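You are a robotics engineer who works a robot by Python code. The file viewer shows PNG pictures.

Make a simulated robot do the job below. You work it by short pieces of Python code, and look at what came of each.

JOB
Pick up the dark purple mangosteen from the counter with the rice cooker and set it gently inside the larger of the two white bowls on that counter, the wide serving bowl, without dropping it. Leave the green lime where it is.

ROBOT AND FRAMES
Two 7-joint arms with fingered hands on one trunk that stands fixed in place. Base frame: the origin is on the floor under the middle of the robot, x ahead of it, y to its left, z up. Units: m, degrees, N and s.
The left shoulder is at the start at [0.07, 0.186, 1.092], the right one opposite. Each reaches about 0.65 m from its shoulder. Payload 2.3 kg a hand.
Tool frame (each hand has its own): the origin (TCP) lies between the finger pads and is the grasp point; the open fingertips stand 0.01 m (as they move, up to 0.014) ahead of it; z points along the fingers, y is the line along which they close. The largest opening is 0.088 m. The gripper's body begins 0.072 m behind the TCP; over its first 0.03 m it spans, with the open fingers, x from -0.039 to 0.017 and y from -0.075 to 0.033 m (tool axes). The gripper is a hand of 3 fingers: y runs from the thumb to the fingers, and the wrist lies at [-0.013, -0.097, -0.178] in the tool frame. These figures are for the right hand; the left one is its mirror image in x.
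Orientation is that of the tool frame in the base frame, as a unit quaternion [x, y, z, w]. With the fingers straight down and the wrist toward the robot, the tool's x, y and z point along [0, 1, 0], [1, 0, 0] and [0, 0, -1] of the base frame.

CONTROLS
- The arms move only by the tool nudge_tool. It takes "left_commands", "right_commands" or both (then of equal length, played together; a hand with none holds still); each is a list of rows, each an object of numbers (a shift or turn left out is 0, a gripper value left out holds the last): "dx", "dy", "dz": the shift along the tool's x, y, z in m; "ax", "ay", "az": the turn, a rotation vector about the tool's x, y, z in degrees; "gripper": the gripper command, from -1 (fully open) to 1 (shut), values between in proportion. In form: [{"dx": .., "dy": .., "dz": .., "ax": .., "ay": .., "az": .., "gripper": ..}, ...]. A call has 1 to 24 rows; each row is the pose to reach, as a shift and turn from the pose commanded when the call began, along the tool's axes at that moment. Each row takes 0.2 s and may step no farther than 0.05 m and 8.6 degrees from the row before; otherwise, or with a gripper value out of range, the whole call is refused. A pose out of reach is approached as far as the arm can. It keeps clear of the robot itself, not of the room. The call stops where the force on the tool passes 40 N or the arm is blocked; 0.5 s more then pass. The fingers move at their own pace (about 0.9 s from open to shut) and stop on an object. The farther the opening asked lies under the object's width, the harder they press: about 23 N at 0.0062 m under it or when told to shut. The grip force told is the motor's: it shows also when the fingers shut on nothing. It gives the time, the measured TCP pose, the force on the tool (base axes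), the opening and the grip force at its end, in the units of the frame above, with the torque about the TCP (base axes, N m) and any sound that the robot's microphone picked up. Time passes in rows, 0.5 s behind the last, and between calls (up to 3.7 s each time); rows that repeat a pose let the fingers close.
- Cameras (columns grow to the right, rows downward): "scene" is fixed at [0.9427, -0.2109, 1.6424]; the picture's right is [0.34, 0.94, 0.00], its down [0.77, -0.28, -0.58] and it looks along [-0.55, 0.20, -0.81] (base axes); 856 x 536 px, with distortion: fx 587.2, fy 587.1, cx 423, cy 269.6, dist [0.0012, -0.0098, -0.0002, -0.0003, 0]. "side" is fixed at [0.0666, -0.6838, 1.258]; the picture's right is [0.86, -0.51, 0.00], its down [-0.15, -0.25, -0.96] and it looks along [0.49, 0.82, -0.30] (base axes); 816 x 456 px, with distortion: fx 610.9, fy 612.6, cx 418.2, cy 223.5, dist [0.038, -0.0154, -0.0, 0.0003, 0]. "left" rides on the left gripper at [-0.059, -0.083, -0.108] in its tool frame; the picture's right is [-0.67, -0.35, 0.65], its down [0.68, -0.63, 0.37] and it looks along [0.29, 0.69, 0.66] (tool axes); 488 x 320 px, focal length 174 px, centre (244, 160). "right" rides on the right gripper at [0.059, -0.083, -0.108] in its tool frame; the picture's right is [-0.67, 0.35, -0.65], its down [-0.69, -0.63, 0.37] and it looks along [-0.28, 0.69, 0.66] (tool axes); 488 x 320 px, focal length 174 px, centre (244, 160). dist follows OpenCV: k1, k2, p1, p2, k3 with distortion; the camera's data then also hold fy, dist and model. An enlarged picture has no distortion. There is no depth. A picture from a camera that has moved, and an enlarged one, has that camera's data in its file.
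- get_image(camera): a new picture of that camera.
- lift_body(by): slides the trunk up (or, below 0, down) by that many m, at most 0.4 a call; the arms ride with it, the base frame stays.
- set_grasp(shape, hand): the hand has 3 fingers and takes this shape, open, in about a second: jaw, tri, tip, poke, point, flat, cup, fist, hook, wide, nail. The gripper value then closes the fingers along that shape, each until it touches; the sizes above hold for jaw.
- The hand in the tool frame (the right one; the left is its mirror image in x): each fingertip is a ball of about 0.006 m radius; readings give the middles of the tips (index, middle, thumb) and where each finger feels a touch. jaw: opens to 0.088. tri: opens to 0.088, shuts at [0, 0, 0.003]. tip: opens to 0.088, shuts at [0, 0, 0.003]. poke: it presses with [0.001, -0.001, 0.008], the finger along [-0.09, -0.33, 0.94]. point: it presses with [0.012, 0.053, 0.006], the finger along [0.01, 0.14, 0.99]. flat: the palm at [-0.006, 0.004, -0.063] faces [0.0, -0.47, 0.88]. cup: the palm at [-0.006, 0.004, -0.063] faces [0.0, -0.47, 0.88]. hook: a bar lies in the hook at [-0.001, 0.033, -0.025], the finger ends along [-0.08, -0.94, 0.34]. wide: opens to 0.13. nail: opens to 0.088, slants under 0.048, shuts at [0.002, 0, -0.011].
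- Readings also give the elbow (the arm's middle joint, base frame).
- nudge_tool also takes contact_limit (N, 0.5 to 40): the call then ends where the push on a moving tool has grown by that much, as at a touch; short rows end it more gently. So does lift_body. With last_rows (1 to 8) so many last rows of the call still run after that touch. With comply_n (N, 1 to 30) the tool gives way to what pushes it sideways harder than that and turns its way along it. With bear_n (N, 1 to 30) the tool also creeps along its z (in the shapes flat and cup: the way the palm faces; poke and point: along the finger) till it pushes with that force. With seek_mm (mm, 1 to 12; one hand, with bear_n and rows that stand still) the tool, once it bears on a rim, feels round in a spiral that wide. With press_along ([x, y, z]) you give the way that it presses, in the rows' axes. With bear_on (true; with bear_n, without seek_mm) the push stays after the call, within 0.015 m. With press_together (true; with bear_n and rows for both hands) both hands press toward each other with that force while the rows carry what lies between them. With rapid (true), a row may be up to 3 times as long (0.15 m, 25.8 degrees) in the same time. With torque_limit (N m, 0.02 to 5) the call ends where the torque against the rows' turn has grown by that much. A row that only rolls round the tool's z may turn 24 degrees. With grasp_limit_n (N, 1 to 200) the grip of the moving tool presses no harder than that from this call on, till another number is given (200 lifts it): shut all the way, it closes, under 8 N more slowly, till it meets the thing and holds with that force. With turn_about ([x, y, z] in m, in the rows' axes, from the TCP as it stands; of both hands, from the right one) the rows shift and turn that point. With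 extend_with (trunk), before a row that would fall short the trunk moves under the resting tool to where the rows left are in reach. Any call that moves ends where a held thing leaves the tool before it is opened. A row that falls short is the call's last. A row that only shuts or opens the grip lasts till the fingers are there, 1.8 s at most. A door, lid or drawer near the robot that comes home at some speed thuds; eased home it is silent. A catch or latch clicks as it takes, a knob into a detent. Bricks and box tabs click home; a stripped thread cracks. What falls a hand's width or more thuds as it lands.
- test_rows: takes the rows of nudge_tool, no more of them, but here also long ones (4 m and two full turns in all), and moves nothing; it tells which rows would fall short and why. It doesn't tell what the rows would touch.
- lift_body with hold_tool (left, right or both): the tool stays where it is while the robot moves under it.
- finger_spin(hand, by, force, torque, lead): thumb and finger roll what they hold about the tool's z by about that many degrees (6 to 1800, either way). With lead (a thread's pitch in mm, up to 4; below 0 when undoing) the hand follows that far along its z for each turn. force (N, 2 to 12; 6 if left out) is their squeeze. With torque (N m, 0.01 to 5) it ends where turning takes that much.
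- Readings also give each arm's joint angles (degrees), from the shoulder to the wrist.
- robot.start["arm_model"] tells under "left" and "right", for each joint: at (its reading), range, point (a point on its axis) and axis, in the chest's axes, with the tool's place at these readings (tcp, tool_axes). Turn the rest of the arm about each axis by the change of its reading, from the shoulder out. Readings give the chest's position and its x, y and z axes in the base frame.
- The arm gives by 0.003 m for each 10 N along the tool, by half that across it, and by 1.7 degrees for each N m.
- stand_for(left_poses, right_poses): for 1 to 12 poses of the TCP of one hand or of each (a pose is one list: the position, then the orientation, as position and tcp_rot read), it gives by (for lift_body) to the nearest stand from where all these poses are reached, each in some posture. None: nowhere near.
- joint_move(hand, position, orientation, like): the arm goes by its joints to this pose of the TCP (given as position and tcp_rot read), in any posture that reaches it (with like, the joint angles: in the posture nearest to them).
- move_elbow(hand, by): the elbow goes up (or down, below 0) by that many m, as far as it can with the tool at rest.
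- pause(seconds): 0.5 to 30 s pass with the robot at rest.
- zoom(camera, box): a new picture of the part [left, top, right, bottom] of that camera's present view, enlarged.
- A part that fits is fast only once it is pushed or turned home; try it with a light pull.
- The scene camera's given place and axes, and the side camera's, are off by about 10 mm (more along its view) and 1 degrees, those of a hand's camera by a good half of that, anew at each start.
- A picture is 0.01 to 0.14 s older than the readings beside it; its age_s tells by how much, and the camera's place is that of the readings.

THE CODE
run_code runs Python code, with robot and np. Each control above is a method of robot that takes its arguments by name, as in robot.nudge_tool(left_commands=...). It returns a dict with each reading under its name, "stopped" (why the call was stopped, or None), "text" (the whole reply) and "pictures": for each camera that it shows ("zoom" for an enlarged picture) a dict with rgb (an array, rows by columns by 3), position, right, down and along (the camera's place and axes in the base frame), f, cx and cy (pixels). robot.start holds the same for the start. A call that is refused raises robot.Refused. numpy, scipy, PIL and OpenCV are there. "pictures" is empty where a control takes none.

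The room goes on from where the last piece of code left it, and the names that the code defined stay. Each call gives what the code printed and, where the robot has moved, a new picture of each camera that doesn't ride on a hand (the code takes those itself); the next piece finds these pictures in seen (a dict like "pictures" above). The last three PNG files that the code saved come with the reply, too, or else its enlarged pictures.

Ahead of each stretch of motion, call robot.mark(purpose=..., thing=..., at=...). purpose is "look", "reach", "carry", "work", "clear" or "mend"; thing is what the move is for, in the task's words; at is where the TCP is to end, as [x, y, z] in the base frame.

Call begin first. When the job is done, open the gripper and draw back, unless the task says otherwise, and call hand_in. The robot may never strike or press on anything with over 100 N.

Request:
begin()

```text
The code runs in /workdir/runs/start0.
clock: 0.0
left_position: [0.4455, 0.0925, 1.1988]
left_tcp_rot: [0.707, 0.707, 0.001, 0.0]
left_ft_force: [-0.2, -0.2, -0.6]
left_torque: [0.02, 0.02, 0.03]
left_width: 0.0877
left_finger_force: 0.2
left_shape: jaw
left_fingertips: [[-0.005, 0.0488, 0.0028], [0.0083, 0.0499, 0.0037], [0.0, -0.0502, 0.0008]]
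left_joint angles: [159.9, 5.6, 35.9, 60.4, -34.2, -72.5, 28.8]
left_elbow: [0.1678, 0.195, 1.2999]
right_position: [0.4167, -0.2182, 1.1241]
right_tcp_rot: [0.707, 0.707, 0.0, -0.001]
right_ft_force: [-0.9, -0.3, 0.1]
right_torque: [0.01, -0.03, 0.03]
right_width: 0.0875
right_finger_force: 0.0
right_shape: jaw
right_fingertips: [[0.0049, 0.0493, 0.0014], [-0.0085, 0.0494, 0.0029], [-0.0012, -0.0495, 0.0006]]
right_joint angles: [170.5, 37.1, 29.1, 97.2, -55.8, -60.0, 32.1]
right_elbow: [0.1191, -0.3138, 1.2751]
trunk travel left (down, up): [-0.65, 0.19]
chest position: [0.0052, -0.0008, 1.0936]
chest axes: [[1.0, 0.0004, -0.004], [-0.0004, 1.0, 0.0012], [0.004, -0.0012, 1.0]]
at 0 s; pictures: scene, side
```

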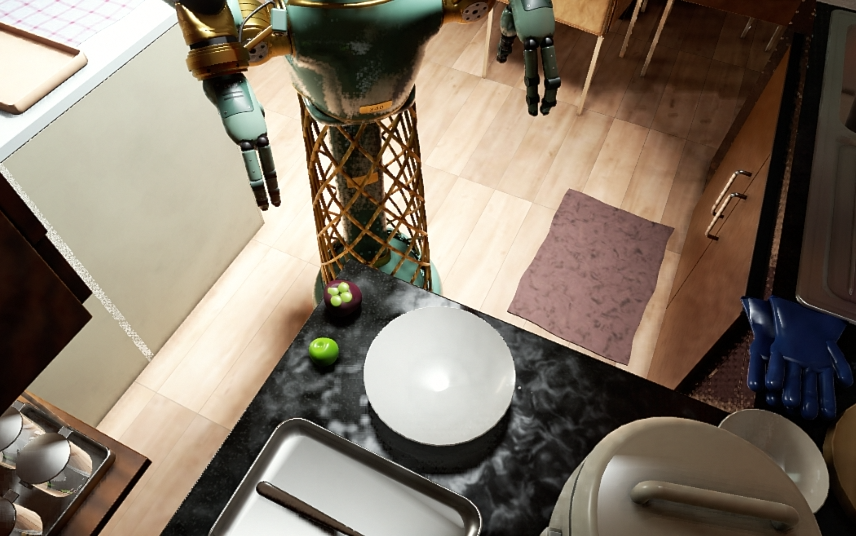

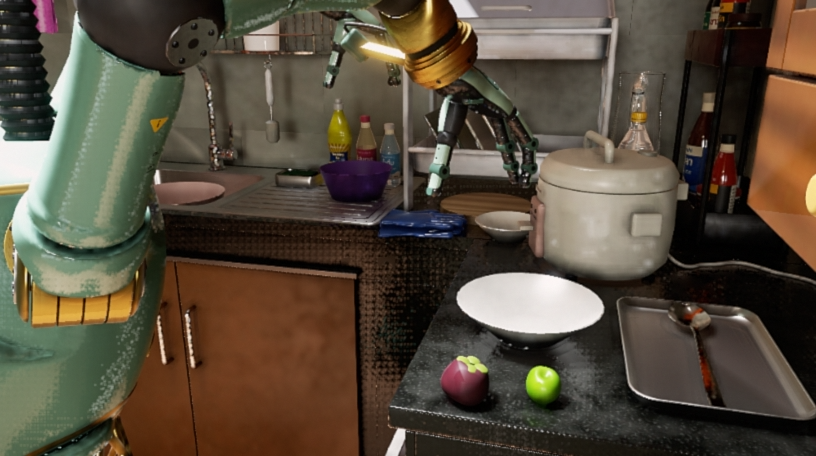

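```python
import numpy as np, cv2
from PIL import Image
print(robot.start.keys())
for k,v in robot.start['pictures'].items():
    print(k,{a:(b if a!='rgb' else b.shape) for a,b in v.items()})
print(robot.start['arm_model'])
z1=robot.zoom(camera='scene',box=[290,255,410,375])
z2=robot.zoom(camera='side',box=[425,330,585,420])
for z in (z1,z2):
    print({a:(b if a!='rgb' else b.shape) for a,b in z['pictures']['zoom'].items()})
```

```text
dict_keys(['stopped', 'text', 'clock', 'left_position', 'left_tcp_rot', 'left_ft_force', 'left_torque', 'left_width', 'left_finger_force', 'left_shape', 'left_fingertips', 'left_joint angles', 'left_elbow', 'right_position', 'right_tcp_rot', 'right_ft_force', 'right_torque', 'right_width', 'right_finger_force', 'right_shape', 'right_fingertips', 'right_joint angles', 'right_elbow', 'trunk travel left (down, up)', 'chest position', 'chest axes', 'pictures', 'arm_model'])
scene {'position': array([ 0.9427, -0.2109,  1.6424]), 'right': array([0.3384, 0.941 , 0.    ]), 'down': array([ 0.7666, -0.2757, -0.58  ]), 'along': array([-0.5458,  0.1963, -0.8146]), 'f': 587.2, 'cx': 423.0, 'cy': 269.6, 'fy': 587.1, 'dist': array([ 0.0012, -0.0098, -0.0002, -0.0003,  0.    ]), 'model': 'radial', 'age_s': 0.111, 'rgb': (536, 856, 3)}
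right {'position': array([ 0.3338, -0.1598,  1.232 ]), 'right': array([ 0.3491, -0.6704,  0.6548]), 'down': array([-0.6293, -0.6854, -0.3664]), 'along': array([ 0.6944, -0.2842, -0.6611]), 'f': 173.8, 'cx': 244.0, 'cy': 160.0, 'age_s': 0.025, 'rgb': (320, 488, 3)}
left {'position': array([0.3633, 0.0327, 1.308 ]), 'right': array([-0.3483, -0.6687, -0.657 ]), 'down': array([-0.6295,  0.6861, -0.3646]), 'along': array([ 0.6946,  0.2866, -0.6599]), 'f': 173.8, 'cx': 244.0, 'cy': 160.0, 'age_s': 0.031, 'rgb': (320, 488, 3)}
side {'position': array([ 0.0666, -0.6838,  1.258 ]), 'right': array([ 0.8613, -0.5081,  0.    ]), 'down': array([-0.1501, -0.2545, -0.9554]), 'along': array([ 0.4854,  0.8229, -0.2954]), 'f': 610.9, 'cx': 418.2, 'cy': 223.5, 'fy': 612.6, 'dist': array([ 0.038 , -0.0154, -0.    ,  0.0003,  0.    ]), 'model': 'radial', 'age_s': 0.089, 'rgb': (456, 816, 3)}
{'left': {'at': [159.87, 5.61, 35.92, 60.39, -34.22, -72.55, 28.81], 'range': [[-66.0, 170.0], [-23.0, 147.0], [-147.0, 147.0], [2.0, 144.0], [-164.0, 164.0], [-115.0, 115.0], [-172.0, 172.0]], 'point': [[0.0657, 0.1336, -0.0002], [0.0657, 0.1873, -0.0003], [0.0889, 0.1941, 0.064], [0.1611, 0.1965, 0.2087], [0.2162, 0.1741, 0.2483], [0.3378, 0.1082, 0.2871], [0.3712, 0.1081, 0.2434]], 'axis': [[0.0, -1.0, 0.0012], [-0.9403, 0.0004, 0.3404], [-0.3387, -0.0989, -0.9357], [0.5247, 0.8056, -0.2751], [-0.8464, 0.459, -0.2702], [-0.3824, -0.8768, -0.2914], [-0.6075, 0.0009, 0.7943]], 'slides': [False, False, False, False, False, False, False], 'tcp': [0.4359, 0.0953, 0.1099], 'tool_axes': [[-0.0004, 1.0, -0.0014], [1.0, 0.0004, 0.0071], [0.0071, -0.0014, -1.0]]}, 'right': {'at': [170.49, 37.14, 29.11, 97.25, -55.77, -60.01, 32.14], 'range': [[-66.0, 170.0], [-23.0, 147.0], [-147.0, 147.0], [2.0, 144.0], [-164.0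, 164.0], [-115.0, 115.0], [-172.0, 172.0]], 'point': [[0.0656, -0.1309, 0.0001], [0.0656, -0.1846, 0.0002], [0.0745, -0.226, 0.0543], [0.116, -0.3136, 0.1838], [0.1815, -0.2951, 0.2055], [0.3087, -0.2289, 0.2124], [0.3422, -0.229, 0.1687]], 'axis': [[0.0, -1.0, 0.0012], [0.9869, -0.0002, -0.1613], [0.1285, -0.6029, 0.7874], [-0.395, 0.6972, 0.5982], [0.8862, 0.4609, 0.048], [0.4225, -0.8462, 0.3248], [0.6078, -0.0014, -0.7941]], 'slides': [False, False, False, False, False, False, False], 'tcp': [0.4069, -0.2165, 0.0352], 'tool_axes': [[0.0, 1.0, -0.0017], [1.0, 0.0, 0.0075], [0.0075, -0.0017, -1.0]]}}
{'position': array([ 0.9427, -0.2109,  1.6424]), 'right': array([0.3384, 0.941 , 0.    ]), 'down': array([ 0.7666, -0.2757, -0.58  ]), 'along': array([-0.5458,  0.1963, -0.8146]), 'f': 2625.7, 'cx': 754.2, 'cy': 65.2, 'age_s': 0.111, 'rgb': (537, 856, 3)}
{'position': array([ 0.0666, -0.6838,  1.258 ]), 'right': array([ 0.8613, -0.5081,  0.    ]), 'down': array([-0.1501, -0.2545, -0.9554]), 'along': array([ 0.4854,  0.8229, -0.2954]), 'f': 3090.0, 'cx': -29.3, 'cy': -535.1, 'age_s': 0.089, 'rgb': (453, 816, 3)}
at 0 s; pictures: 002_zoom.png, 003_zoom.png
```

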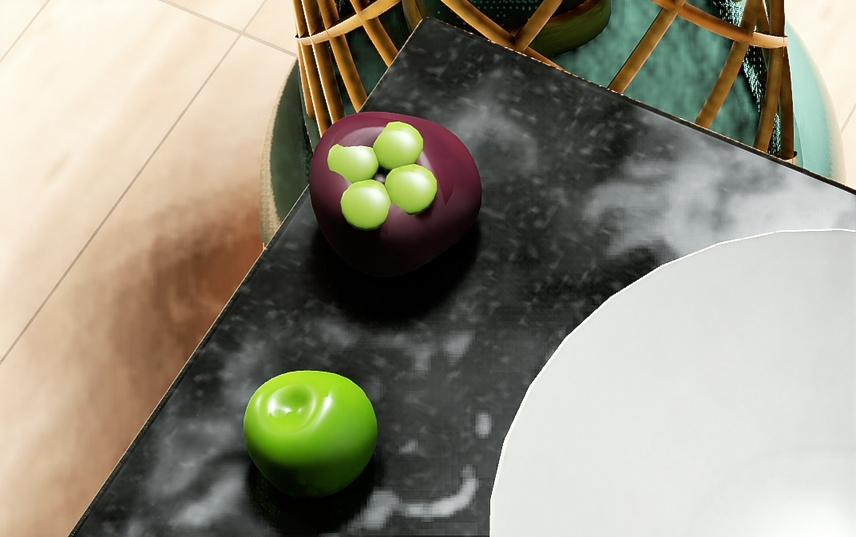

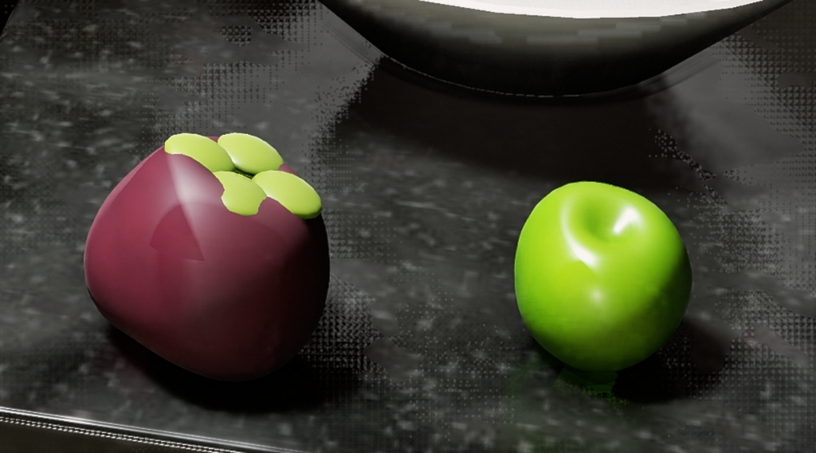

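```python
P=robot.start['pictures']
Z1=z1['pictures']['zoom'];Z2=z2['pictures']['zoom']
def ray(c,u,v):
    if 'dist' in c and c.get('dist') is not None:
        K=np.array([[c['f'],0,c['cx']],[0,c.get('fy',c['f']),c['cy']],[0,0,1]])
        x,y=cv2.undistortPoints(np.array([[[u,v]]],float),K,np.array(c['dist']))[0,0]
    else:
        x,y=(u-c['cx'])/c['f'],(v-c['cy'])/c['f']
    d=x*np.array(c['right'])+y*np.array(c['down'])+np.array(c['along'])
    return np.array(c['position']),d/np.linalg.norm(d)
def tri(*rs):
    A=np.zeros((3,3));b=np.zeros(3)
    for o,d in rs:
        M=np.eye(3)-np.outer(d,d);A+=M;b+=M@o
    p=np.linalg.solve(A,b)
    return p,[np.linalg.norm((np.eye(3)-np.outer(d,d))@(p-o)) for o,d in rs]
def proj(c,p):
    q=np.array(p)-c['position'];x,y,z=q@c['right'],q@c['down'],q@c['along']
    return np.array([c['cx']+c['f']*x/z,c['cy']+c.get('fy',c['f'])*y/z])
def onz(c,u,v,z):
    o,d=ray(c,u,v);return o+d*(z-o[2])/d[2]
print('calyx',tri(ray(Z1,381,176),ray(Z2,245,173)))
print('mang',tri(ray(Z1,396,193),ray(Z2,207,257)))
print('lime',tri(ray(Z1,311,433),ray(Z2,603,277)))
print('limedimple',tri(ray(Z1,292,403),ray(Z2,595,215)))
print('corner',tri(ray(Z1,426,18),ray(P['side'],390,407)))
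print('bowlrim',tri(ray(P['scene'],439,376),ray(P['side'],530,302)))
a=robot.get_image(camera='right')['pictures']['right'];b=robot.get_image(camera='left')['pictures']['left']
R0=a;L0=b
Image.fromarray(a['rgb']).resize((976,640),Image.LANCZOS).save('r.png')
Image.fromarray(b['rgb']).resize((976,640),Image.LANCZOS).save('l.png')
```

```text
calyx (array([ 0.44230639, -0.1673176 ,  0.89129225]), [np.float64(0.0027074554519246163), np.float64(0.0027074554519246293)])
mang (array([ 0.43564387, -0.1627213 ,  0.86870724]), [np.float64(0.002507938577651391), np.float64(0.0025079385776513893)])
lime (array([ 0.51376593, -0.21309923,  0.86496442]), [np.float64(0.0015398982151242889), np.float64(0.0015398982151242243)])
limedimple (array([ 0.50988586, -0.21510313,  0.88275955]), [np.float64(0.00011896508397436073), np.float64(0.00011896508397428287)])
corner (array([ 0.35037012, -0.13110277,  0.84564486]), [np.float64(0.004289830157981227), np.float64(0.004289830157981385)])
bowlrim (array([ 0.61665949, -0.06949594,  0.88960108]), [np.float64(0.0007916782193810361), np.float64(0.0007916782193811846)])
at 0 s; pictures: r.png, l.png
```

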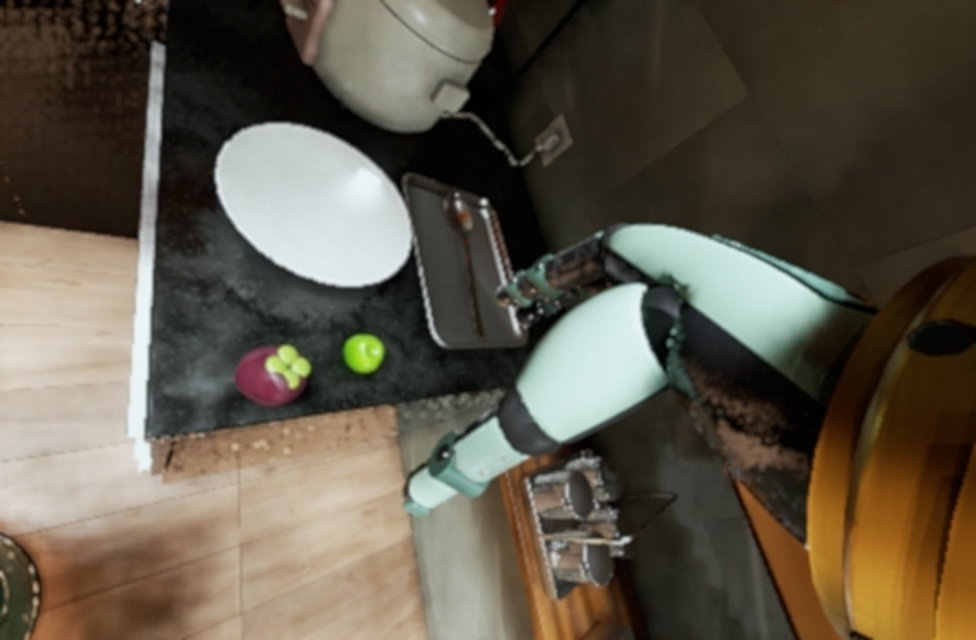

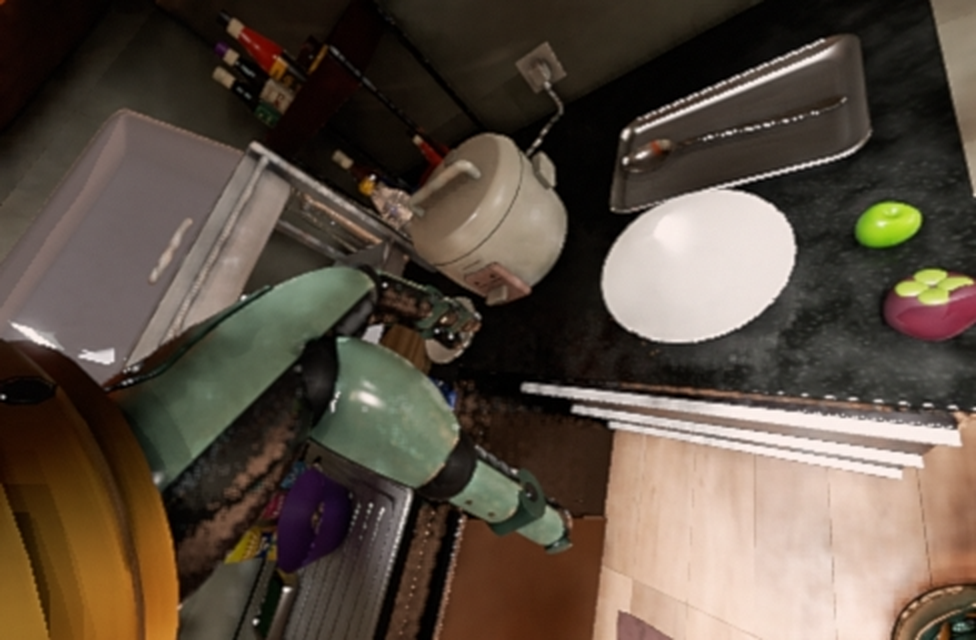

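```python
z3=robot.zoom(camera='right',box=[105,155,205,215]);Z3=z3['pictures']['zoom']
z4=robot.zoom(camera='left',box=[398,90,488,180]);Z4=z4['pictures']['zoom']
z5=robot.zoom(camera='side',box=[440,255,620,365]);Z5=z5['pictures']['zoom']
for z in (Z3,Z4,Z5):
    print({a:(b if a!='rgb' else b.shape) for a,b in z.items()})
```

```text
{'position': array([ 0.3338, -0.1598,  1.232 ]), 'right': array([ 0.3491, -0.6704,  0.6548]), 'down': array([-0.6293, -0.6854, -0.3664]), 'along': array([ 0.6944, -0.2842, -0.6611]), 'f': 848.0, 'cx': 678.3, 'cy': 38.0, 'age_s': 0.025, 'rgb': (320, 488, 3)}
{'position': array([0.3633, 0.0327, 1.308 ]), 'right': array([-0.3483, -0.6687, -0.657 ]), 'down': array([-0.6295,  0.6861, -0.3646]), 'along': array([ 0.6946,  0.2866, -0.6599]), 'f': 617.8, 'cx': -379.6, 'cy': 248.9, 'age_s': 0.031, 'rgb': (320, 488, 3)}
{'position': array([ 0.0666, -0.6838,  1.258 ]), 'right': array([ 0.8613, -0.5081,  0.    ]), 'down': array([-0.1501, -0.2545, -0.9554]), 'along': array([ 0.4854,  0.8229, -0.2954]), 'f': 2523.0, 'cx': -52.0, 'cy': -129.2, 'age_s': 0.089, 'rgb': (453, 816, 3)}
at 0 s; pictures: 006_zoom.png, 007_zoom.png, 008_zoom.png
```

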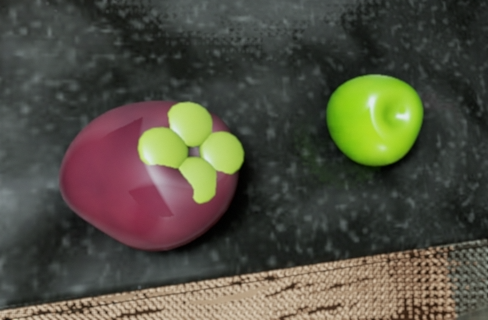

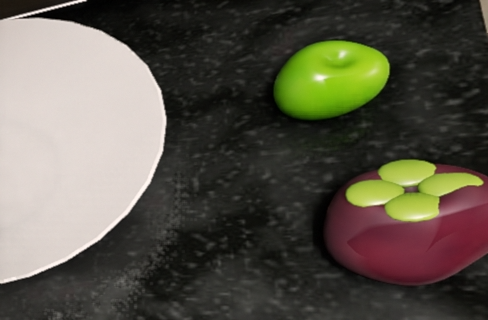

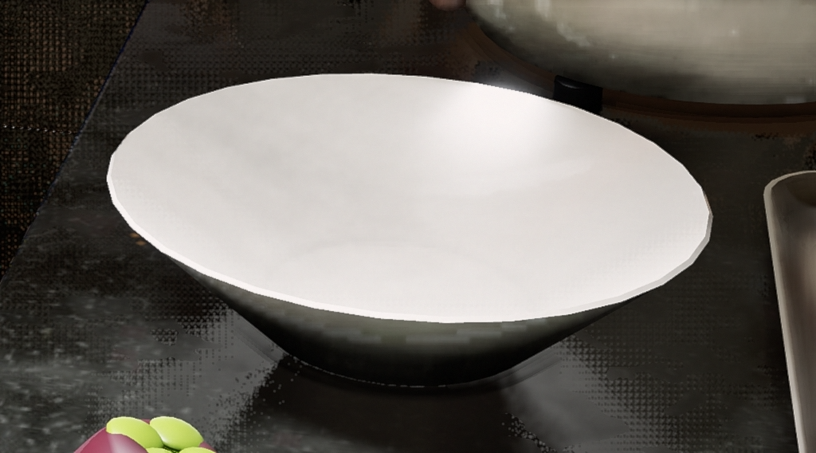

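```python
from scipy.optimize import least_squares
from scipy.spatial.transform import Rotation as Rot
from scipy import ndimage as ndi
print('calyx',tri(ray(Z1,381,176),ray(Z2,245,173),ray(Z3,194,152),ray(Z4,411,189)))
print('calyx hands',tri(ray(Z3,194,152),ray(Z4,411,189)))
print('dimple',tri(ray(Z1,292,403),ray(Z2,595,215),ray(Z3,391,114),ray(Z4,341,55)))
def rim(c,seed,th):
    g=c['rgb'].astype(int).min(2)
    m=ndi.binary_opening(g>th,iterations=2)
    l,n=ndi.label(m);m=ndi.binary_fill_holes(l==l[seed[1],seed[0]])
    cs,_=cv2.findContours(m.astype(np.uint8),cv2.RETR_EXTERNAL,cv2.CHAIN_APPROX_NONE)
    return max(cs,key=len)[:,0,:].astype(float)
rims={}
for n,c,s,t in [('scene',P['scene'],(439,376),150),('side',Z5,(400,200),170),('right',R0,(157,100),150),('left',L0,(350,135),150)]:
    r=rim(c,s,t);rims[n]=(c,r[::max(1,len(r)//60)]);print(n,cv2.fitEllipse(r.astype(np.float32)))
    for z in (0.88,0.89,0.90,0.91):
        pts=np.array([onz(c,u,v,z) for u,v in rims[n][1]])
        s_=least_squares(lambda p:np.hypot(pts[:,0]-p[0],pts[:,1]-p[1])-p[2],[0.6,0,0.1],loss='soft_l1',f_scale=0.002)
        print('  ',z,s_.x.round(4),np.abs(s_.fun).mean().round(4))
```

```text
calyx (array([ 0.45169015, -0.15868281,  0.8901609 ]), [np.float64(0.01242311836443575), np.float64(0.006581535845770891), np.float64(0.010794284850493519), np.float64(0.009316672261759267)])
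calyx hands (array([ 0.45980443, -0.15548691,  0.88149585]), [np.float64(0.006615717414078572), np.float64(0.006615717414078735)])
dimple (array([ 0.52007798, -0.20655714,  0.88287163]), [np.float64(0.012240509161147274), np.float64(0.006930404617379198), np.float64(0.010552217630301263), np.float64(0.008678592761701714)])
scene ((438.3212890625, 371.85638427734375), (143.74314880371094, 152.00230407714844), 127.68221282958984)
   0.88 [ 0.6017 -0.0644  0.1082] 0.0043
   0.89 [ 0.6062 -0.0663  0.1068] 0.0042
   0.9 [ 0.6106 -0.0682  0.1054] 0.0042
   0.91 [ 0.6151 -0.0702  0.104 ] 0.0041
side ((408.8761291503906, 197.84231567382812), (243.45870971679688, 603.26416015625), 94.81816864013672)
   0.88 [ 0.6347 -0.045   0.1068] 0.0003
   0.89 [ 0.6197 -0.0619  0.104 ] 0.0003
   0.9 [ 0.6046 -0.0788  0.1012] 0.0002
   0.91 [ 0.5896 -0.0957  0.0983] 0.0002
right ((156.41641235351562, 101.97686004638672), (67.832763671875, 105.9372787475586), 121.50595092773438)
   0.88 [ 0.6487 -0.0534  0.1092] 0.0008
   0.89 [ 0.6397 -0.0564  0.1061] 0.0007
   0.9 [ 0.6308 -0.0594  0.103 ] 0.0007
   0.91 [ 0.6219 -0.0624  0.0999] 0.0007
left ((348.98822021484375, 132.50779724121094), (71.18577575683594, 98.37500762939453), 68.52986907958984)
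   0.88 [ 0.631  -0.0568  0.1058] 0.0008
   0.89 [ 0.6248 -0.0547  0.1033] 0.0008
   0.9 [ 0.6185 -0.0526  0.1009] 0.0008
   0.91 [ 0.6123 -0.0505  0.0984] 0.0008
at 0 s; pictures: none, as the robot has not moved
```

```python
S=robot.start
def tips(S,h):
    R=Rot.from_quat(S[h+'_tcp_rot']).as_matrix();return np.array(S[h+'_position'])+np.array(S[h+'_fingertips'])@R.T
from PIL import ImageDraw
out=[]
ZZ={}
for n,cam,box in [('a','scene',[215,130,335,230]),('b','scene',[470,25,590,125]),('c','side',[410,120,560,210]),('d','side',[300,20,450,110])]:
    z=robot.zoom(camera=cam,box=box)['pictures']['zoom'];ZZ[n]=z
    im=Image.fromarray(z['rgb']);d=ImageDraw.Draw(im)
    for h in ('left','right'):
        for t in tips(S,h):
            u,v=proj(z,t);r=z['f']*0.006/((t-z['position'])@z['along'])
            if 0<u<im.size[0] and 0<v<im.size[1]:
                d.ellipse([u-r,v-r,u+r,v+r],outline='red');print(n,h,t.round(4),round(u),round(v),round(r))
    out.append(im)
for k,(i,j) in enumerate([(0,1),(2,3)]):
    w,h=out[i].size
    im=Image.new('RGB',(w,2*h+2));im.paste(out[i],(0,0));im.paste(out[j],(0,h));im.save(f'tips{k}.png');print(w,h)
```

```text
a right [ 0.466  -0.2133  1.1226] 467 457 28
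a right [ 0.4661 -0.2267  1.1211] 408 478 28
a right [ 0.3672 -0.2194  1.1236] 353 158 26
b left [0.4943 0.0875 1.1961] 463 523 28
b left [0.4954 0.1008 1.1952] 522 515 28
b left [0.3953 0.0925 1.1979] 292 239 26
c right [ 0.466  -0.2133  1.1226] 593 270 30
c right [ 0.4661 -0.2267  1.1211] 636 290 30
c right [ 0.3672 -0.2194  1.1236] 196 331 33
d left [0.4943 0.0875 1.1961] 542 300 22
d left [0.4954 0.1008 1.1952] 522 301 21
d left [0.3953 0.0925 1.1979] 204 306 23
856 537
816 453
at 0 s; pictures: tips0.png, tips1.png
```

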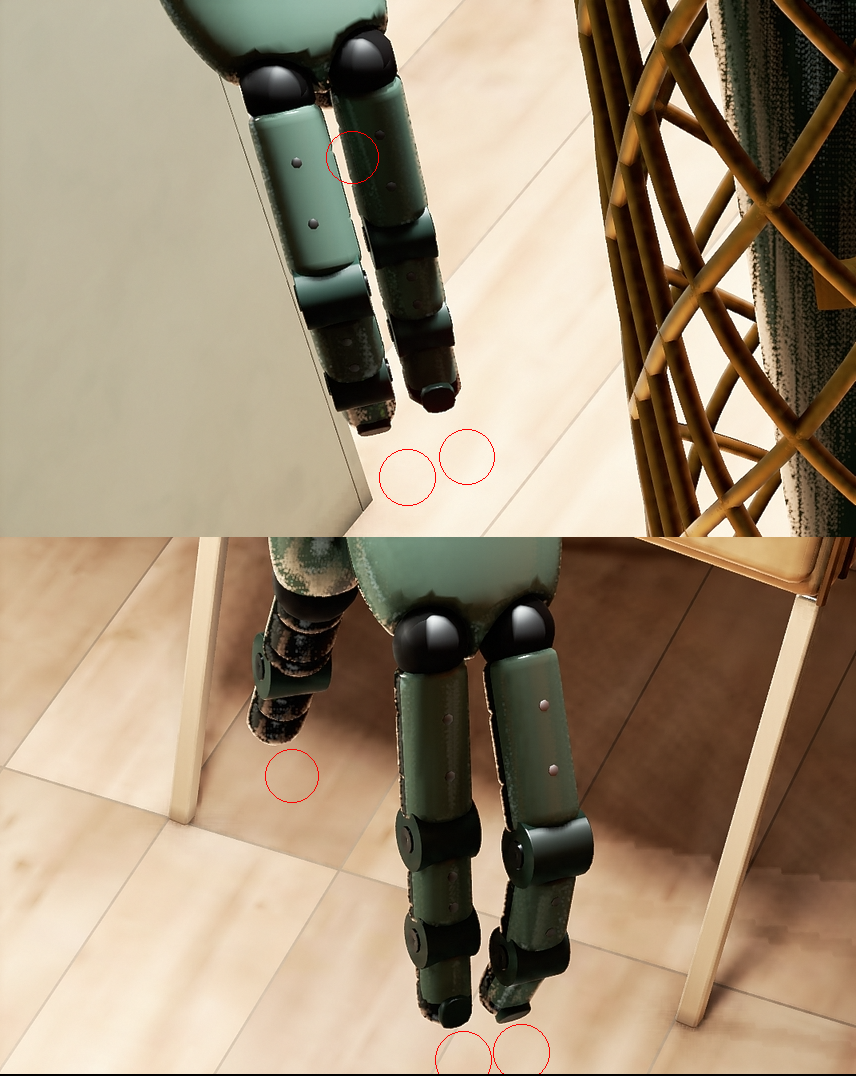

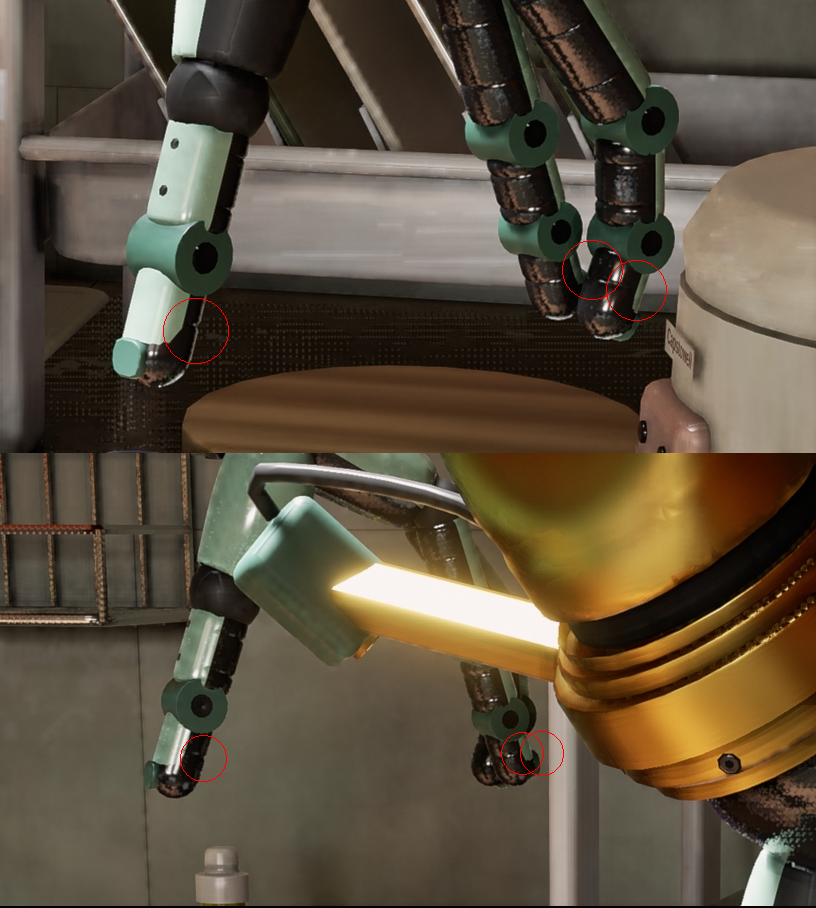

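```python
def corr(c,x):
    # x: rot vec (cam axes), shift (cam axes)
    M=np.array([c['right'],c['down'],c['along']]).T
    M2=M@Rot.from_rotvec(x[:3]).as_matrix()
    d=dict(c);d['right'],d['down'],d['along']=M2.T;d['position']=np.array(c['position'])+M@x[3:]
    return d
TR,TL=tips(S,'right'),tips(S,'left')
known=[('scene',ZZ['a'],TR[0],435,387),('scene',ZZ['a'],TR[1],372,408),('scene',ZZ['b'],TL[0],443,465),('scene',ZZ['b'],TL[1],504,457),('scene',ZZ['b'],TL[2],274,181),
('side',ZZ['c'],TR[0],551,293),('side',ZZ['c'],TR[1],605,311),('side',ZZ['c'],TR[2],157,360),('side',ZZ['d'],TL[0],510,314),('side',ZZ['d'],TL[1],491,313),('side',ZZ['d'],TL[2],177,325)]
feat={'calyx':[('scene',Z1,381,176),('side',Z2,245,173),('right',Z3,194,152),('left',Z4,411,189)],
'dimple':[('scene',Z1,292,403),('side',Z2,595,215),('right',Z3,391,114),('left',Z4,341,55)],
'lime':[('scene',Z1,311,433),('side',Z2,603,277),('right',Z3,375,120),('left',Z4,331,80)],
'corner':[('scene',Z1,426,18),('side',P['side'],390,405),('right',R0,73,219)]}
cams=['scene','side','right','left']
rims['scene']=(P['scene'],np.array([p for p in rim(P['scene'],(439,376),150) if p[1]>325 ])[::6])
def unpack(x):
    return {c:x[6*i:6*i+6] for i,c in enumerate(cams)},{f:x[24+3*i:27+3*i] for i,f in enumerate(feat)},x[-4:]
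def perp(c,u,v,p):
    o,d=ray(c,u,v);return np.cross(d,p-o)
def res(x):
    C,F,B=unpack(x);r=[]
    for c in cams:
        k=1 if c in('scene','side') else 0.55
        r+=list(C[c][:3]/np.radians(0.7*k))+list(C[c][3:]/(np.array([.006,.006,.01])*k))
    for c,z,p,u,v in known:r+=list(perp(corr(z,C[c]),u,v,p)/0.0015)
    for f,obs in feat.items():
        for c,z,u,v in obs:r+=list(perp(corr(z,C[c]),u,v,F[f])/(0.001 if f=='calyx' else 0.002))
    for c,(z,pts) in rims.items():
        cc=corr(z,C[c])
        q=np.array([onz(cc,u,v,B[2]) for u,v in pts[::3]])
        r+=list((np.hypot(q[:,0]-B[0],q[:,1]-B[1])-B[3])/0.003)
    return np.array(r)
x0=np.r_[np.zeros(24),.45,-.16,.89,.52,-.2,.88,.52,-.2,.865,.35,-.13,.845,.62,-.06,.89,.104]
sol=least_squares(res,x0,loss='soft_l1')
C,F,B=unpack(sol.x)
for c in cams:print(c,np.degrees(C[c][:3]).round(2),C[c][3:].round(4))
print(F,B,sol.cost)
print(np.round(sol.fun[24:24+33+45],1))
cov=np.linalg.inv(sol.jac.T@sol.jac);print(np.sqrt(np.diag(cov))[24:].round(4))
print('mang',tri(ray(corr(Z1,C['scene']),396,193),ray(corr(Z2,C['side']),207,257),ray(corr(Z3,C['right']),149,175)))
```

```text
scene [-0.54  0.49 -0.56] [0.0011 0.0065 0.0022]
side [-0.09  0.24  0.09] [ 0.0045 -0.0056  0.0005]
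right [-0.48 -0.07  0.  ] [-0.0012  0.0043  0.0006]
left [ 0.12  0.21 -0.6 ] [ 0.0023 -0.006   0.0002]
{'calyx': array([ 0.4582122 , -0.16116962,  0.88654679]), 'dimple': array([ 0.52719575, -0.20930171,  0.87902429]), 'lime': array([ 0.52970136, -0.20725298,  0.85982875]), 'corner': array([ 0.3662358 , -0.12417368,  0.84113818])} [ 0.62813352 -0.06384262  0.89324095  0.10355479] 11.820609741512841
[-0.1 -0.1  0.1  0.2 -0.1 -0.1 -0.1 -0.1  0.1 -0.4 -0.1  0.3  0.1  0.2
  0.  -0.1 -0.2 -0.8 -0.2  0.3  0.5  0.3 -0.3 -0.2 -0.2  0.1 -0.3 -0.4
  0.2 -0.2  0.5 -0.1  0.9 -0.   0.1  0.  -0.1  0.3  0.2  0.2  0.1  0.1
 -0.3 -0.5  0.2  0.3  0.3 -0.2 -0.3 -0.3 -0.7 -0.1 -0.2 -0.1  0.4  0.4
 -0.1 -0.2  0.2  0.1 -0.1  0.4  0.3  0.2  0.   0.1 -0.2 -0.7  0.3 -0.
  0.1  0.  -0.1  0.  -0.   0.1 -0.1  0. ]
[0.0017 0.0015 0.0022 0.0021 0.0019 0.0028 0.0021 0.0019 0.0029 0.0022
 0.0022 0.0034 0.0018 0.0016 0.0022 0.0006]
mang (array([ 0.45111903, -0.15617213,  0.86316405]), [np.float64(0.00045916482562878926), np.float64(0.0007986804883451917), np.float64(0.0010177968347674818)])
at 0 s; pictures: none, as the robot has not moved
```

```python
def fmask(z,seed):
    a=cv2.GaussianBlur(z['rgb'],(5,5),0).astype(int);r,g,b=a[...,0],a[...,1],a[...,2]
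    m=((r>g*1.35+3)&(b>g*0.95))|((g>b+35)&(g>r))
    m=ndi.binary_opening(m,iterations=2);m=ndi.binary_closing(m,iterations=4)
    l,n=ndi.label(m);m=l==l[seed[1],seed[0]]
    pts=cv2.convexHull(np.argwhere(m)[:,::-1].astype(np.int32))
    o=np.zeros(m.shape,np.uint8);cv2.fillConvexPoly(o,pts,1);return o,pts
views=[(corr(Z1,C['scene']),(450,200)),(corr(Z2,C['side']),(150,280)),(corr(Z3,C['right']),(100,180)),(corr(Z4,C['left']),(400,250))]
g=np.mgrid[0.41:0.495:0.001,-0.2:-0.115:0.001,0.82:0.90:0.001].reshape(3,-1).T
ok=np.ones(len(g),bool);ims=[]
for z,s in views:
    m,pts=fmask(z,s);im=z['rgb'].copy();cv2.polylines(im,[pts],True,(0,255,255),1);ims.append(cv2.resize(im,(600,380)))
    q=g-z['position'];d=q@z['along'];u=np.round(z['cx']+z['f']*(q@z['right'])/d).astype(int);v=np.round(z['cy']+z['f']*(q@z['down'])/d).astype(int)
    ins=(u>=0)&(u<m.shape[1]-3)&(v>=0)&(v<m.shape[0])
    ok&=~ins|(m[v.clip(0,m.shape[0]-1),u.clip(0,m.shape[1]-1)]>0)
H=g[ok];print(H.mean(0),H.min(0),H.max(0))
Image.fromarray(np.vstack([np.hstack(ims[:2]),np.hstack(ims[2:])])).save('masks.png')
import matplotlib;matplotlib.use('Agg');import matplotlib.pyplot as plt
fig,ax=plt.subplots(2,4,figsize=(16,8));c0=H.mean(0)
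for a_,ang in zip(ax.flat,(-60,-30,0,30,60,90)):
    e=np.array([np.cos(np.radians(ang)),np.sin(np.radians(ang)),0]);n=np.array([-e[1],e[0],0])
    s=H[np.abs((H-c0)@n)<0.007];a_.plot((s-c0)@e,s[:,2],'.');a_.set_title(str(ang));a_.set_aspect('equal');a_.grid()
for a_,zz in zip(ax.flat[6:],(0.853,0.862)):
    s=H[np.abs(H[:,2]-zz)<0.0006];a_.plot(s[:,0],s[:,1],'.');a_.set_aspect('equal');a_.grid();a_.set_title(str(zz))
plt.savefig('hull.png',dpi=70)
```

```text
[ 0.45034161 -0.1559028   0.86455461] [ 0.41  -0.184  0.82 ] [ 0.481 -0.124  0.9  ]
Traceback (most recent call last):
  File "code7", line 19, in <module>
    import matplotlib;matplotlib.use('Agg');import matplotlib.pyplot as plt
    ^^^^^^^^^^^^^^^^^
ModuleNotFoundError: No module named 'matplotlib'
at 0 s; pictures: masks.png
```

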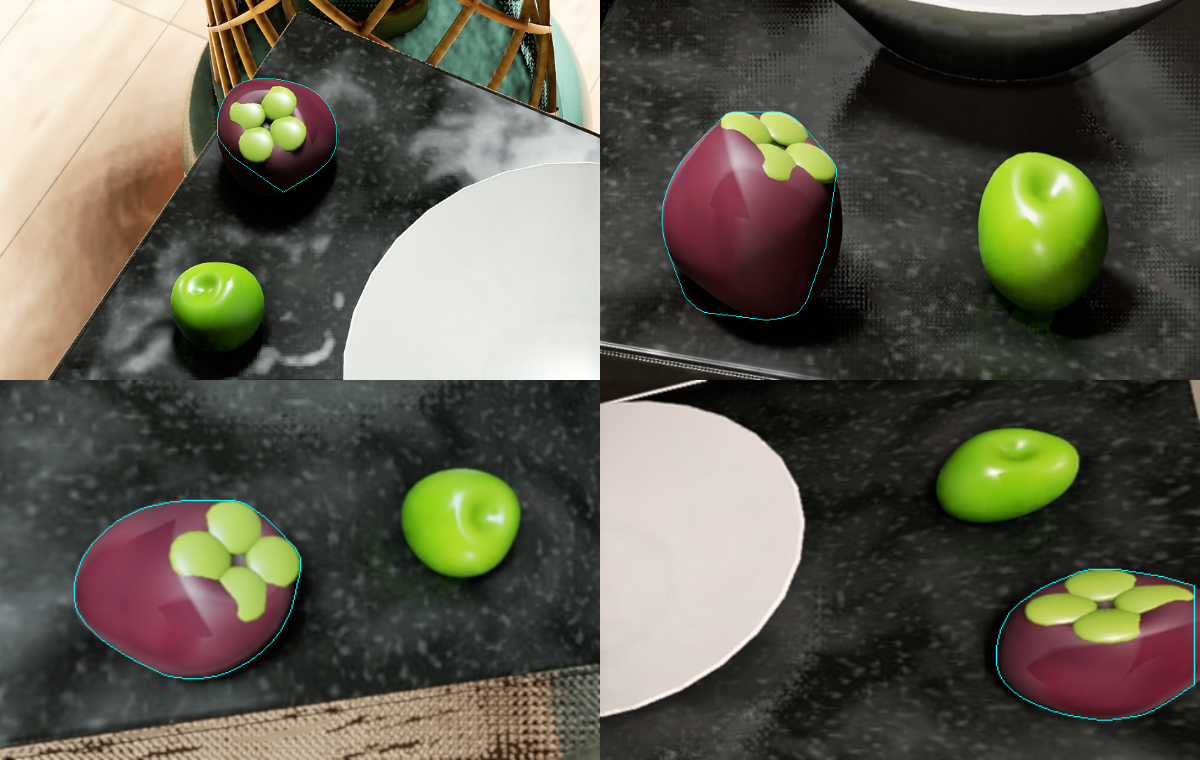

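```python
outl=[[(310,170),(315,148),(328,128),(345,116),(370,111),(400,113),(430,120),(455,135),(472,157),(481,185),(481,205),(472,226),(450,246),(425,264),(400,275),(378,276),(352,266),(332,245),(318,218),(311,195)],
[(84,262),(90,230),(105,200),(130,172),(165,145),(178,133),(235,132),(262,139),(285,163),(315,190),(323,212),(329,240),(330,275),(322,312),(303,347),(278,371),(250,380),(215,379),(180,367),(140,343),(105,316),(88,288)]]
ok=np.ones(len(g),bool);ims=[]
for i,(z,s) in enumerate(views):
    if i<2:
        pts=np.array(outl[i],np.int32);m=np.zeros(z['rgb'].shape[:2],np.uint8);cv2.fillPoly(m,[pts],1)
    else: m,pts=fmask(z,s)
    m=ndi.binary_dilation(m,iterations=2)
    im=z['rgb'].copy();im=(255*(im/255.)**0.5).astype(np.uint8);cv2.polylines(im,[pts],True,(0,255,255),1);ims.append(cv2.resize(im,(600,380)))
    q=g-z['position'];d=q@z['along'];u=np.round(z['cx']+z['f']*(q@z['right'])/d).astype(int);v=np.round(z['cy']+z['f']*(q@z['down'])/d).astype(int)
    ins=m[v.clip(0,m.shape[0]-1),u.clip(0,m.shape[1]-1)]>0
    if i==3: ins|=u>480
    ok&=ins
H=g[ok];c0=H.mean(0);print(c0,H.min(0),H.max(0))
Image.fromarray(np.vstack([np.hstack(ims[:2]),np.hstack(ims[2:])])).save('masks.png')
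can=np.full((800,1600,3),255,np.uint8)
def plot(k,xy,t):
    ox,oy=200+400*(k%4),200+400*(k//4)
    for p in xy:cv2.circle(can,(int(ox+p[0]*5000),int(oy-p[1]*5000)),3,(120,30,80),-1)
    for j in range(-3,4):
        cv2.line(can,(ox+50*j,oy-170),(ox+50*j,oy+170),(180,180,180) if j else (0,0,255));cv2.line(can,(ox-170,oy+50*j),(ox+170,oy+50*j),(180,180,180) if j else (0,0,255))
    cv2.putText(can,t,(ox-190,oy-175),0,0.7,(0,0,0),2)
for k,ang in enumerate((-60,-30,0,30,60,90)):
    e=np.array([np.cos(np.radians(ang)),np.sin(np.radians(ang)),0]);n=np.array([-e[1],e[0],0])
    s=H[np.abs((H-c0)@n)<0.007]-c0;plot(k,np.c_[s@e,s[:,2]],str(ang))
for k,zz in ((6,0.853),(7,0.862)):
    s=H[np.abs(H[:,2]-zz)<0.0006]-c0;plot(k,s[:,:2],str(zz))
Image.fromarray(can).save('hull.png')
def ori(yaw,tilt=0):
    # yaw about base z; tilt>0: fingers lean forward (away from robot)
    return Rot.from_euler('z',yaw,degrees=True)*Rot.from_euler('y',-tilt,degrees=True)*Rot.from_matrix(np.array([[0,1,0],[1,0,0],[0,0,-1.]]).T)
def rowsto(cur,poses):
    p0,R0_=cur;out=[]
    for p,R,gr in poses:
        d=R0_.inv().apply(np.array(p)-p0);a=np.degrees((R0_.inv()*R).as_rotvec())
        r=dict(dx=d[0],dy=d[1],dz=d[2],ax=a[0],ay=a[1],az=a[2])
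        if gr is not None:r['gripper']=gr
        out.append({k:float(v) for k,v in r.items()})
    return out
cur=(np.array(S['right_position']),Rot.from_quat(S['right_tcp_rot']))
for yaw,tilt in ((0,0),(30,0),(30,10),(45,0),(60,0)):
    R=ori(yaw,tilt)
    t=robot.test_rows(right_commands=rowsto(cur,[([.45,-.156,.95],R,None),([.45,-.156,.855],R,None),([.46,-.15,.96],R,None),([.628,-.064,.96],R,None),([.628,-.064,.86],R,None)]))
    print(yaw,tilt,t['text'])
```

```text
[ 0.45174213 -0.15724737  0.86445976] [ 0.422 -0.185  0.824] [ 0.482 -0.127  0.9  ]
0 0 right hand would fall short: row 4, 5 (row 4: the arm is stretched; short by 0.032 m and 0.0 degrees; no clear posture reaches the last pose from here; with extend_with the robot looks for a place from which the rows are in reach)
right fingertips at the last pose, as now bent (base frame): [[0.675, -0.059, 0.858], [0.676, -0.073, 0.857], [0.576, -0.064, 0.859]]
30 0 right hand would fall short: row 4, 5 (row 4: the arm is stretched; short by 0.044 m and 0.0 degrees; no clear posture reaches the last pose from here; with extend_with the robot looks for a place from which the rows are in reach)
right fingertips at the last pose, as now bent (base frame): [[0.666, -0.036, 0.858], [0.674, -0.047, 0.857], [0.583, -0.089, 0.859]]
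30 10 right hand would fall short: row 4, 5 (row 4: the arm is stretched; short by 0.013 m and 0.0 degrees; no clear posture reaches the last pose from here; with extend_with the robot looks for a place from which the rows are in reach)
right fingertips at the last pose, as now bent (base frame): [[0.666, -0.036, 0.867], [0.674, -0.047, 0.866], [0.584, -0.089, 0.851]]
45 0 right hand would fall short: row 4, 5 (row 4: the arm is stretched; short by 0.063 m and 0.0 degrees; no clear posture reaches the last pose from here; with extend_with the robot looks for a place from which the rows are in reach)
right fingertips at the last pose, as now bent (base frame): [[0.657, -0.026, 0.858], [0.668, -0.035, 0.857], [0.591, -0.1, 0.859]]
60 0 right hand would fall short: row 4, 5 (row 4: the arm is stretched; short by 0.089 m and 0.0 degrees; no clear posture reaches the last pose from here; with extend_with the robot looks for a place from which the rows are in reach)
right fingertips at the last pose, as now bent (base frame): [[0.646, -0.02, 0.858], [0.659, -0.026, 0.857], [0.601, -0.108, 0.859]]
at 0 s; pictures: scene, side, masks.png, hull.png
```

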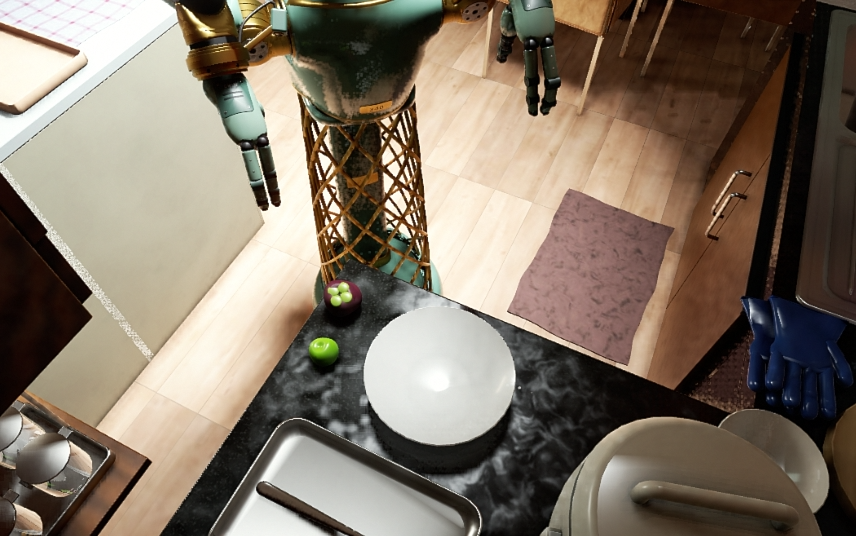

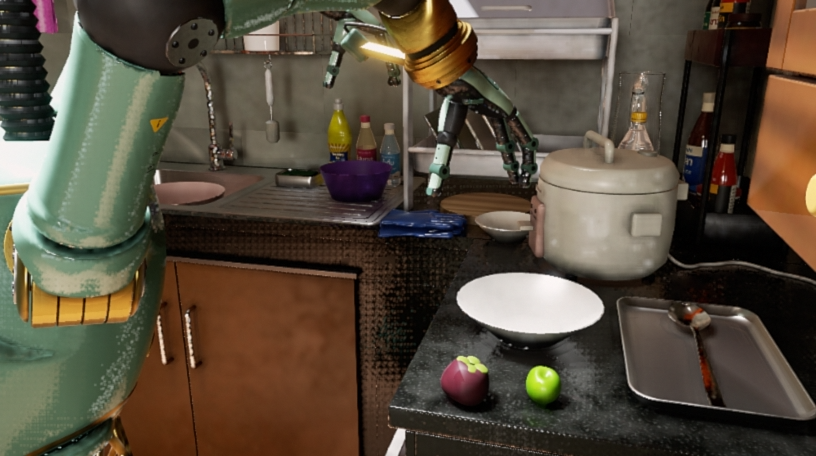

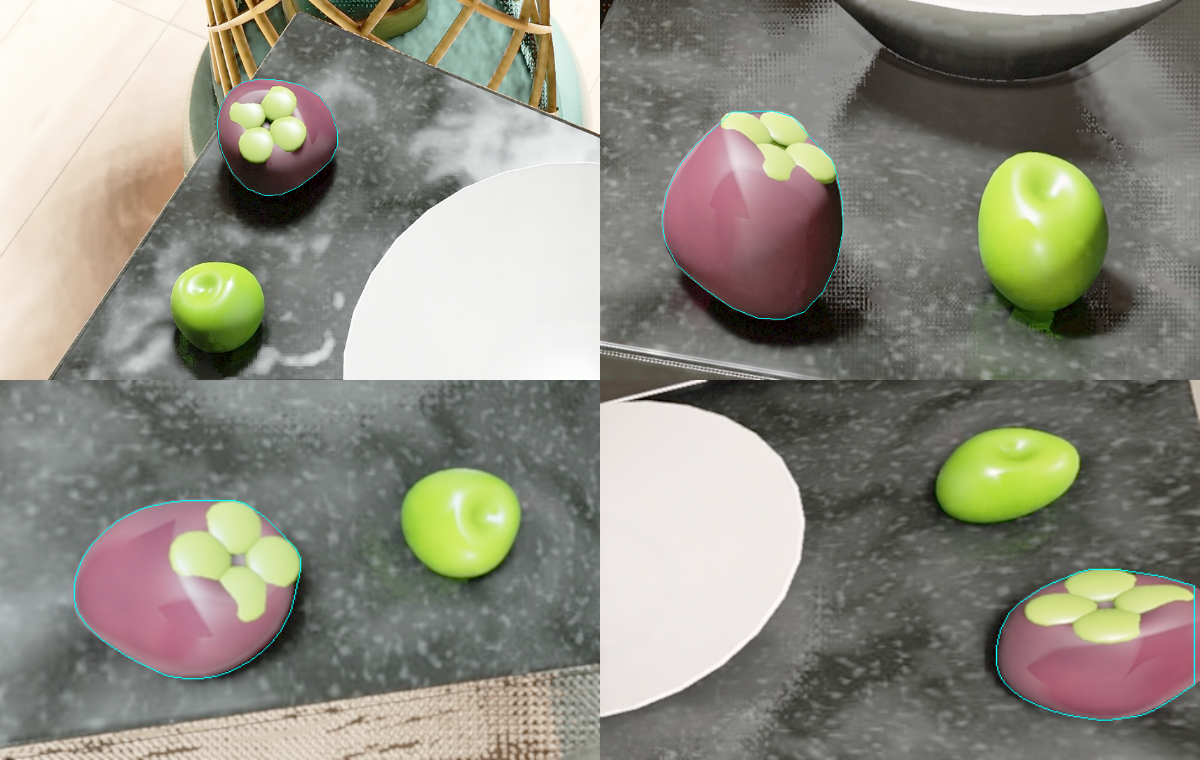

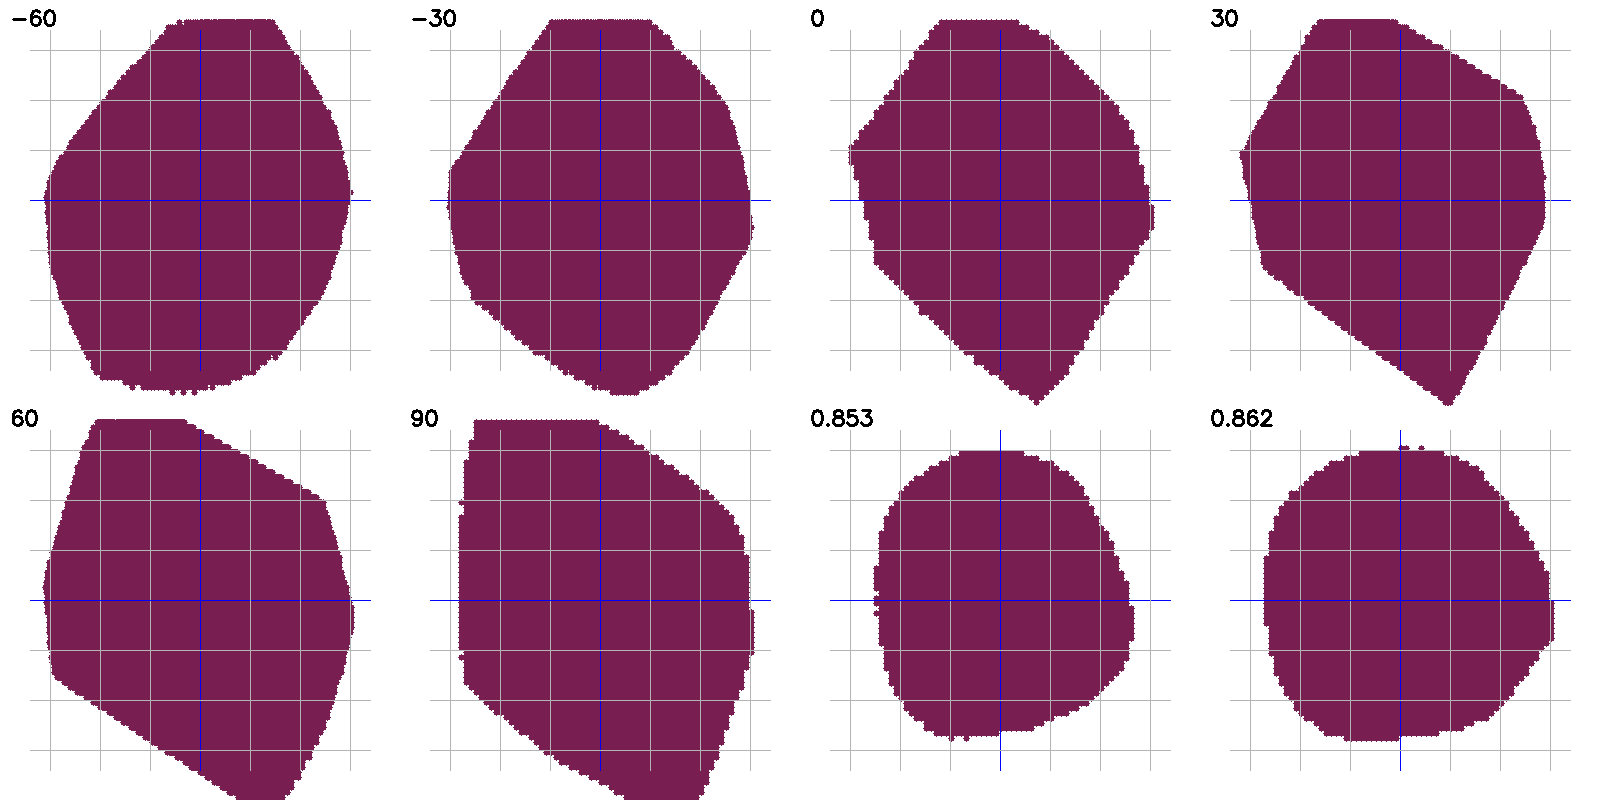

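```python
for yaw,tilt in ((0,10),(10,10),(10,14),(10,18),(0,15),(20,15)):
    R=ori(yaw,tilt)
    t=robot.test_rows(right_commands=rowsto(cur,[([.45,-.156,.95],ori(0),None),([.45,-.156,.858],ori(0),None),([.47,-.15,.95],ori(yaw/3,tilt/3),None),([.6,-.08,.95],R,None),([.626,-.066,.90],R,None),([.626,-.066,.862],R,None)]))
    print(yaw,tilt,t['text'])
Z5c=corr(Z5,C['side'])
im=Z5['rgb'].astype(float);gr=cv2.GaussianBlur(im.mean(2),(0,0),1.5)
e=np.clip((gr-200)*6,0,255).astype(np.uint8);e=np.dstack([e]*3)
im2=(255*(im/255)**0.5).astype(np.uint8)
th=np.linspace(0,2*np.pi,60)
def circ(img,cam,z,r,col):
    for a in th:
        u,v=proj(cam,[B[0]+r*np.cos(a),B[1]+r*np.sin(a),z]);cv2.circle(img,(int(u),int(v)),1,col,-1)
circ(im2,Z5c,0.838,0.045,(255,0,0));circ(im2,Z5c,B[2],B[3],(0,255,0));circ(e,Z5c,0.845,0.045,(255,0,0))
Image.fromarray(np.vstack([e,im2])).save('bowl.png')
z6=robot.zoom(camera='scene',box=[350,295,530,475])['pictures']['zoom'];Z6=corr(z6,C['scene'])
gr=cv2.GaussianBlur(z6['rgb'].astype(float).mean(2),(0,0),1.5);e=np.clip((gr-190)*5,0,255).astype(np.uint8);e=np.dstack([e]*3)
circ(e,Z6,0.845,0.045,(255,0,0));circ(e,Z6,B[2],B[3],(0,255,0));Image.fromarray(e).save('bowl2.png')
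```

```text
0 10 right hand would fall short: row 6 (row 6: the arm is stretched; short by 0.018 m and 0.0 degrees; the last pose is in reach with the trunk moved by -0.05 m; with extend_with the robot looks for a place from which the rows are in reach)
right fingertips at the last pose, as now bent (base frame): [[0.673, -0.061, 0.869], [0.674, -0.075, 0.868], [0.575, -0.066, 0.852]]
10 10 right hand would fall short: row 6 (row 6: the arm is stretched; short by 0.013 m and 0.0 degrees; the last pose is in reach with the trunk moved by -0.05 m; with extend_with the robot looks for a place from which the rows are in reach)
right fingertips at the last pose, as now bent (base frame): [[0.671, -0.053, 0.869], [0.675, -0.067, 0.868], [0.576, -0.075, 0.853]]
10 14 every row is in reach
right fingertips at the last pose, as now bent (base frame): [[0.671, -0.053, 0.872], [0.674, -0.067, 0.872], [0.577, -0.075, 0.849]]
10 18 every row is in reach
right fingertips at the last pose, as now bent (base frame): [[0.67, -0.053, 0.876], [0.674, -0.067, 0.875], [0.578, -0.075, 0.846]]
0 15 every row is in reach
right fingertips at the last pose, as now bent (base frame): [[0.672, -0.061, 0.873], [0.673, -0.075, 0.872], [0.576, -0.066, 0.848]]
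20 15 every row is in reach
right fingertips at the last pose, as now bent (base frame): [[0.668, -0.045, 0.873], [0.673, -0.058, 0.872], [0.579, -0.083, 0.848]]
at 0 s; pictures: scene, side, bowl.png, bowl2.png
```

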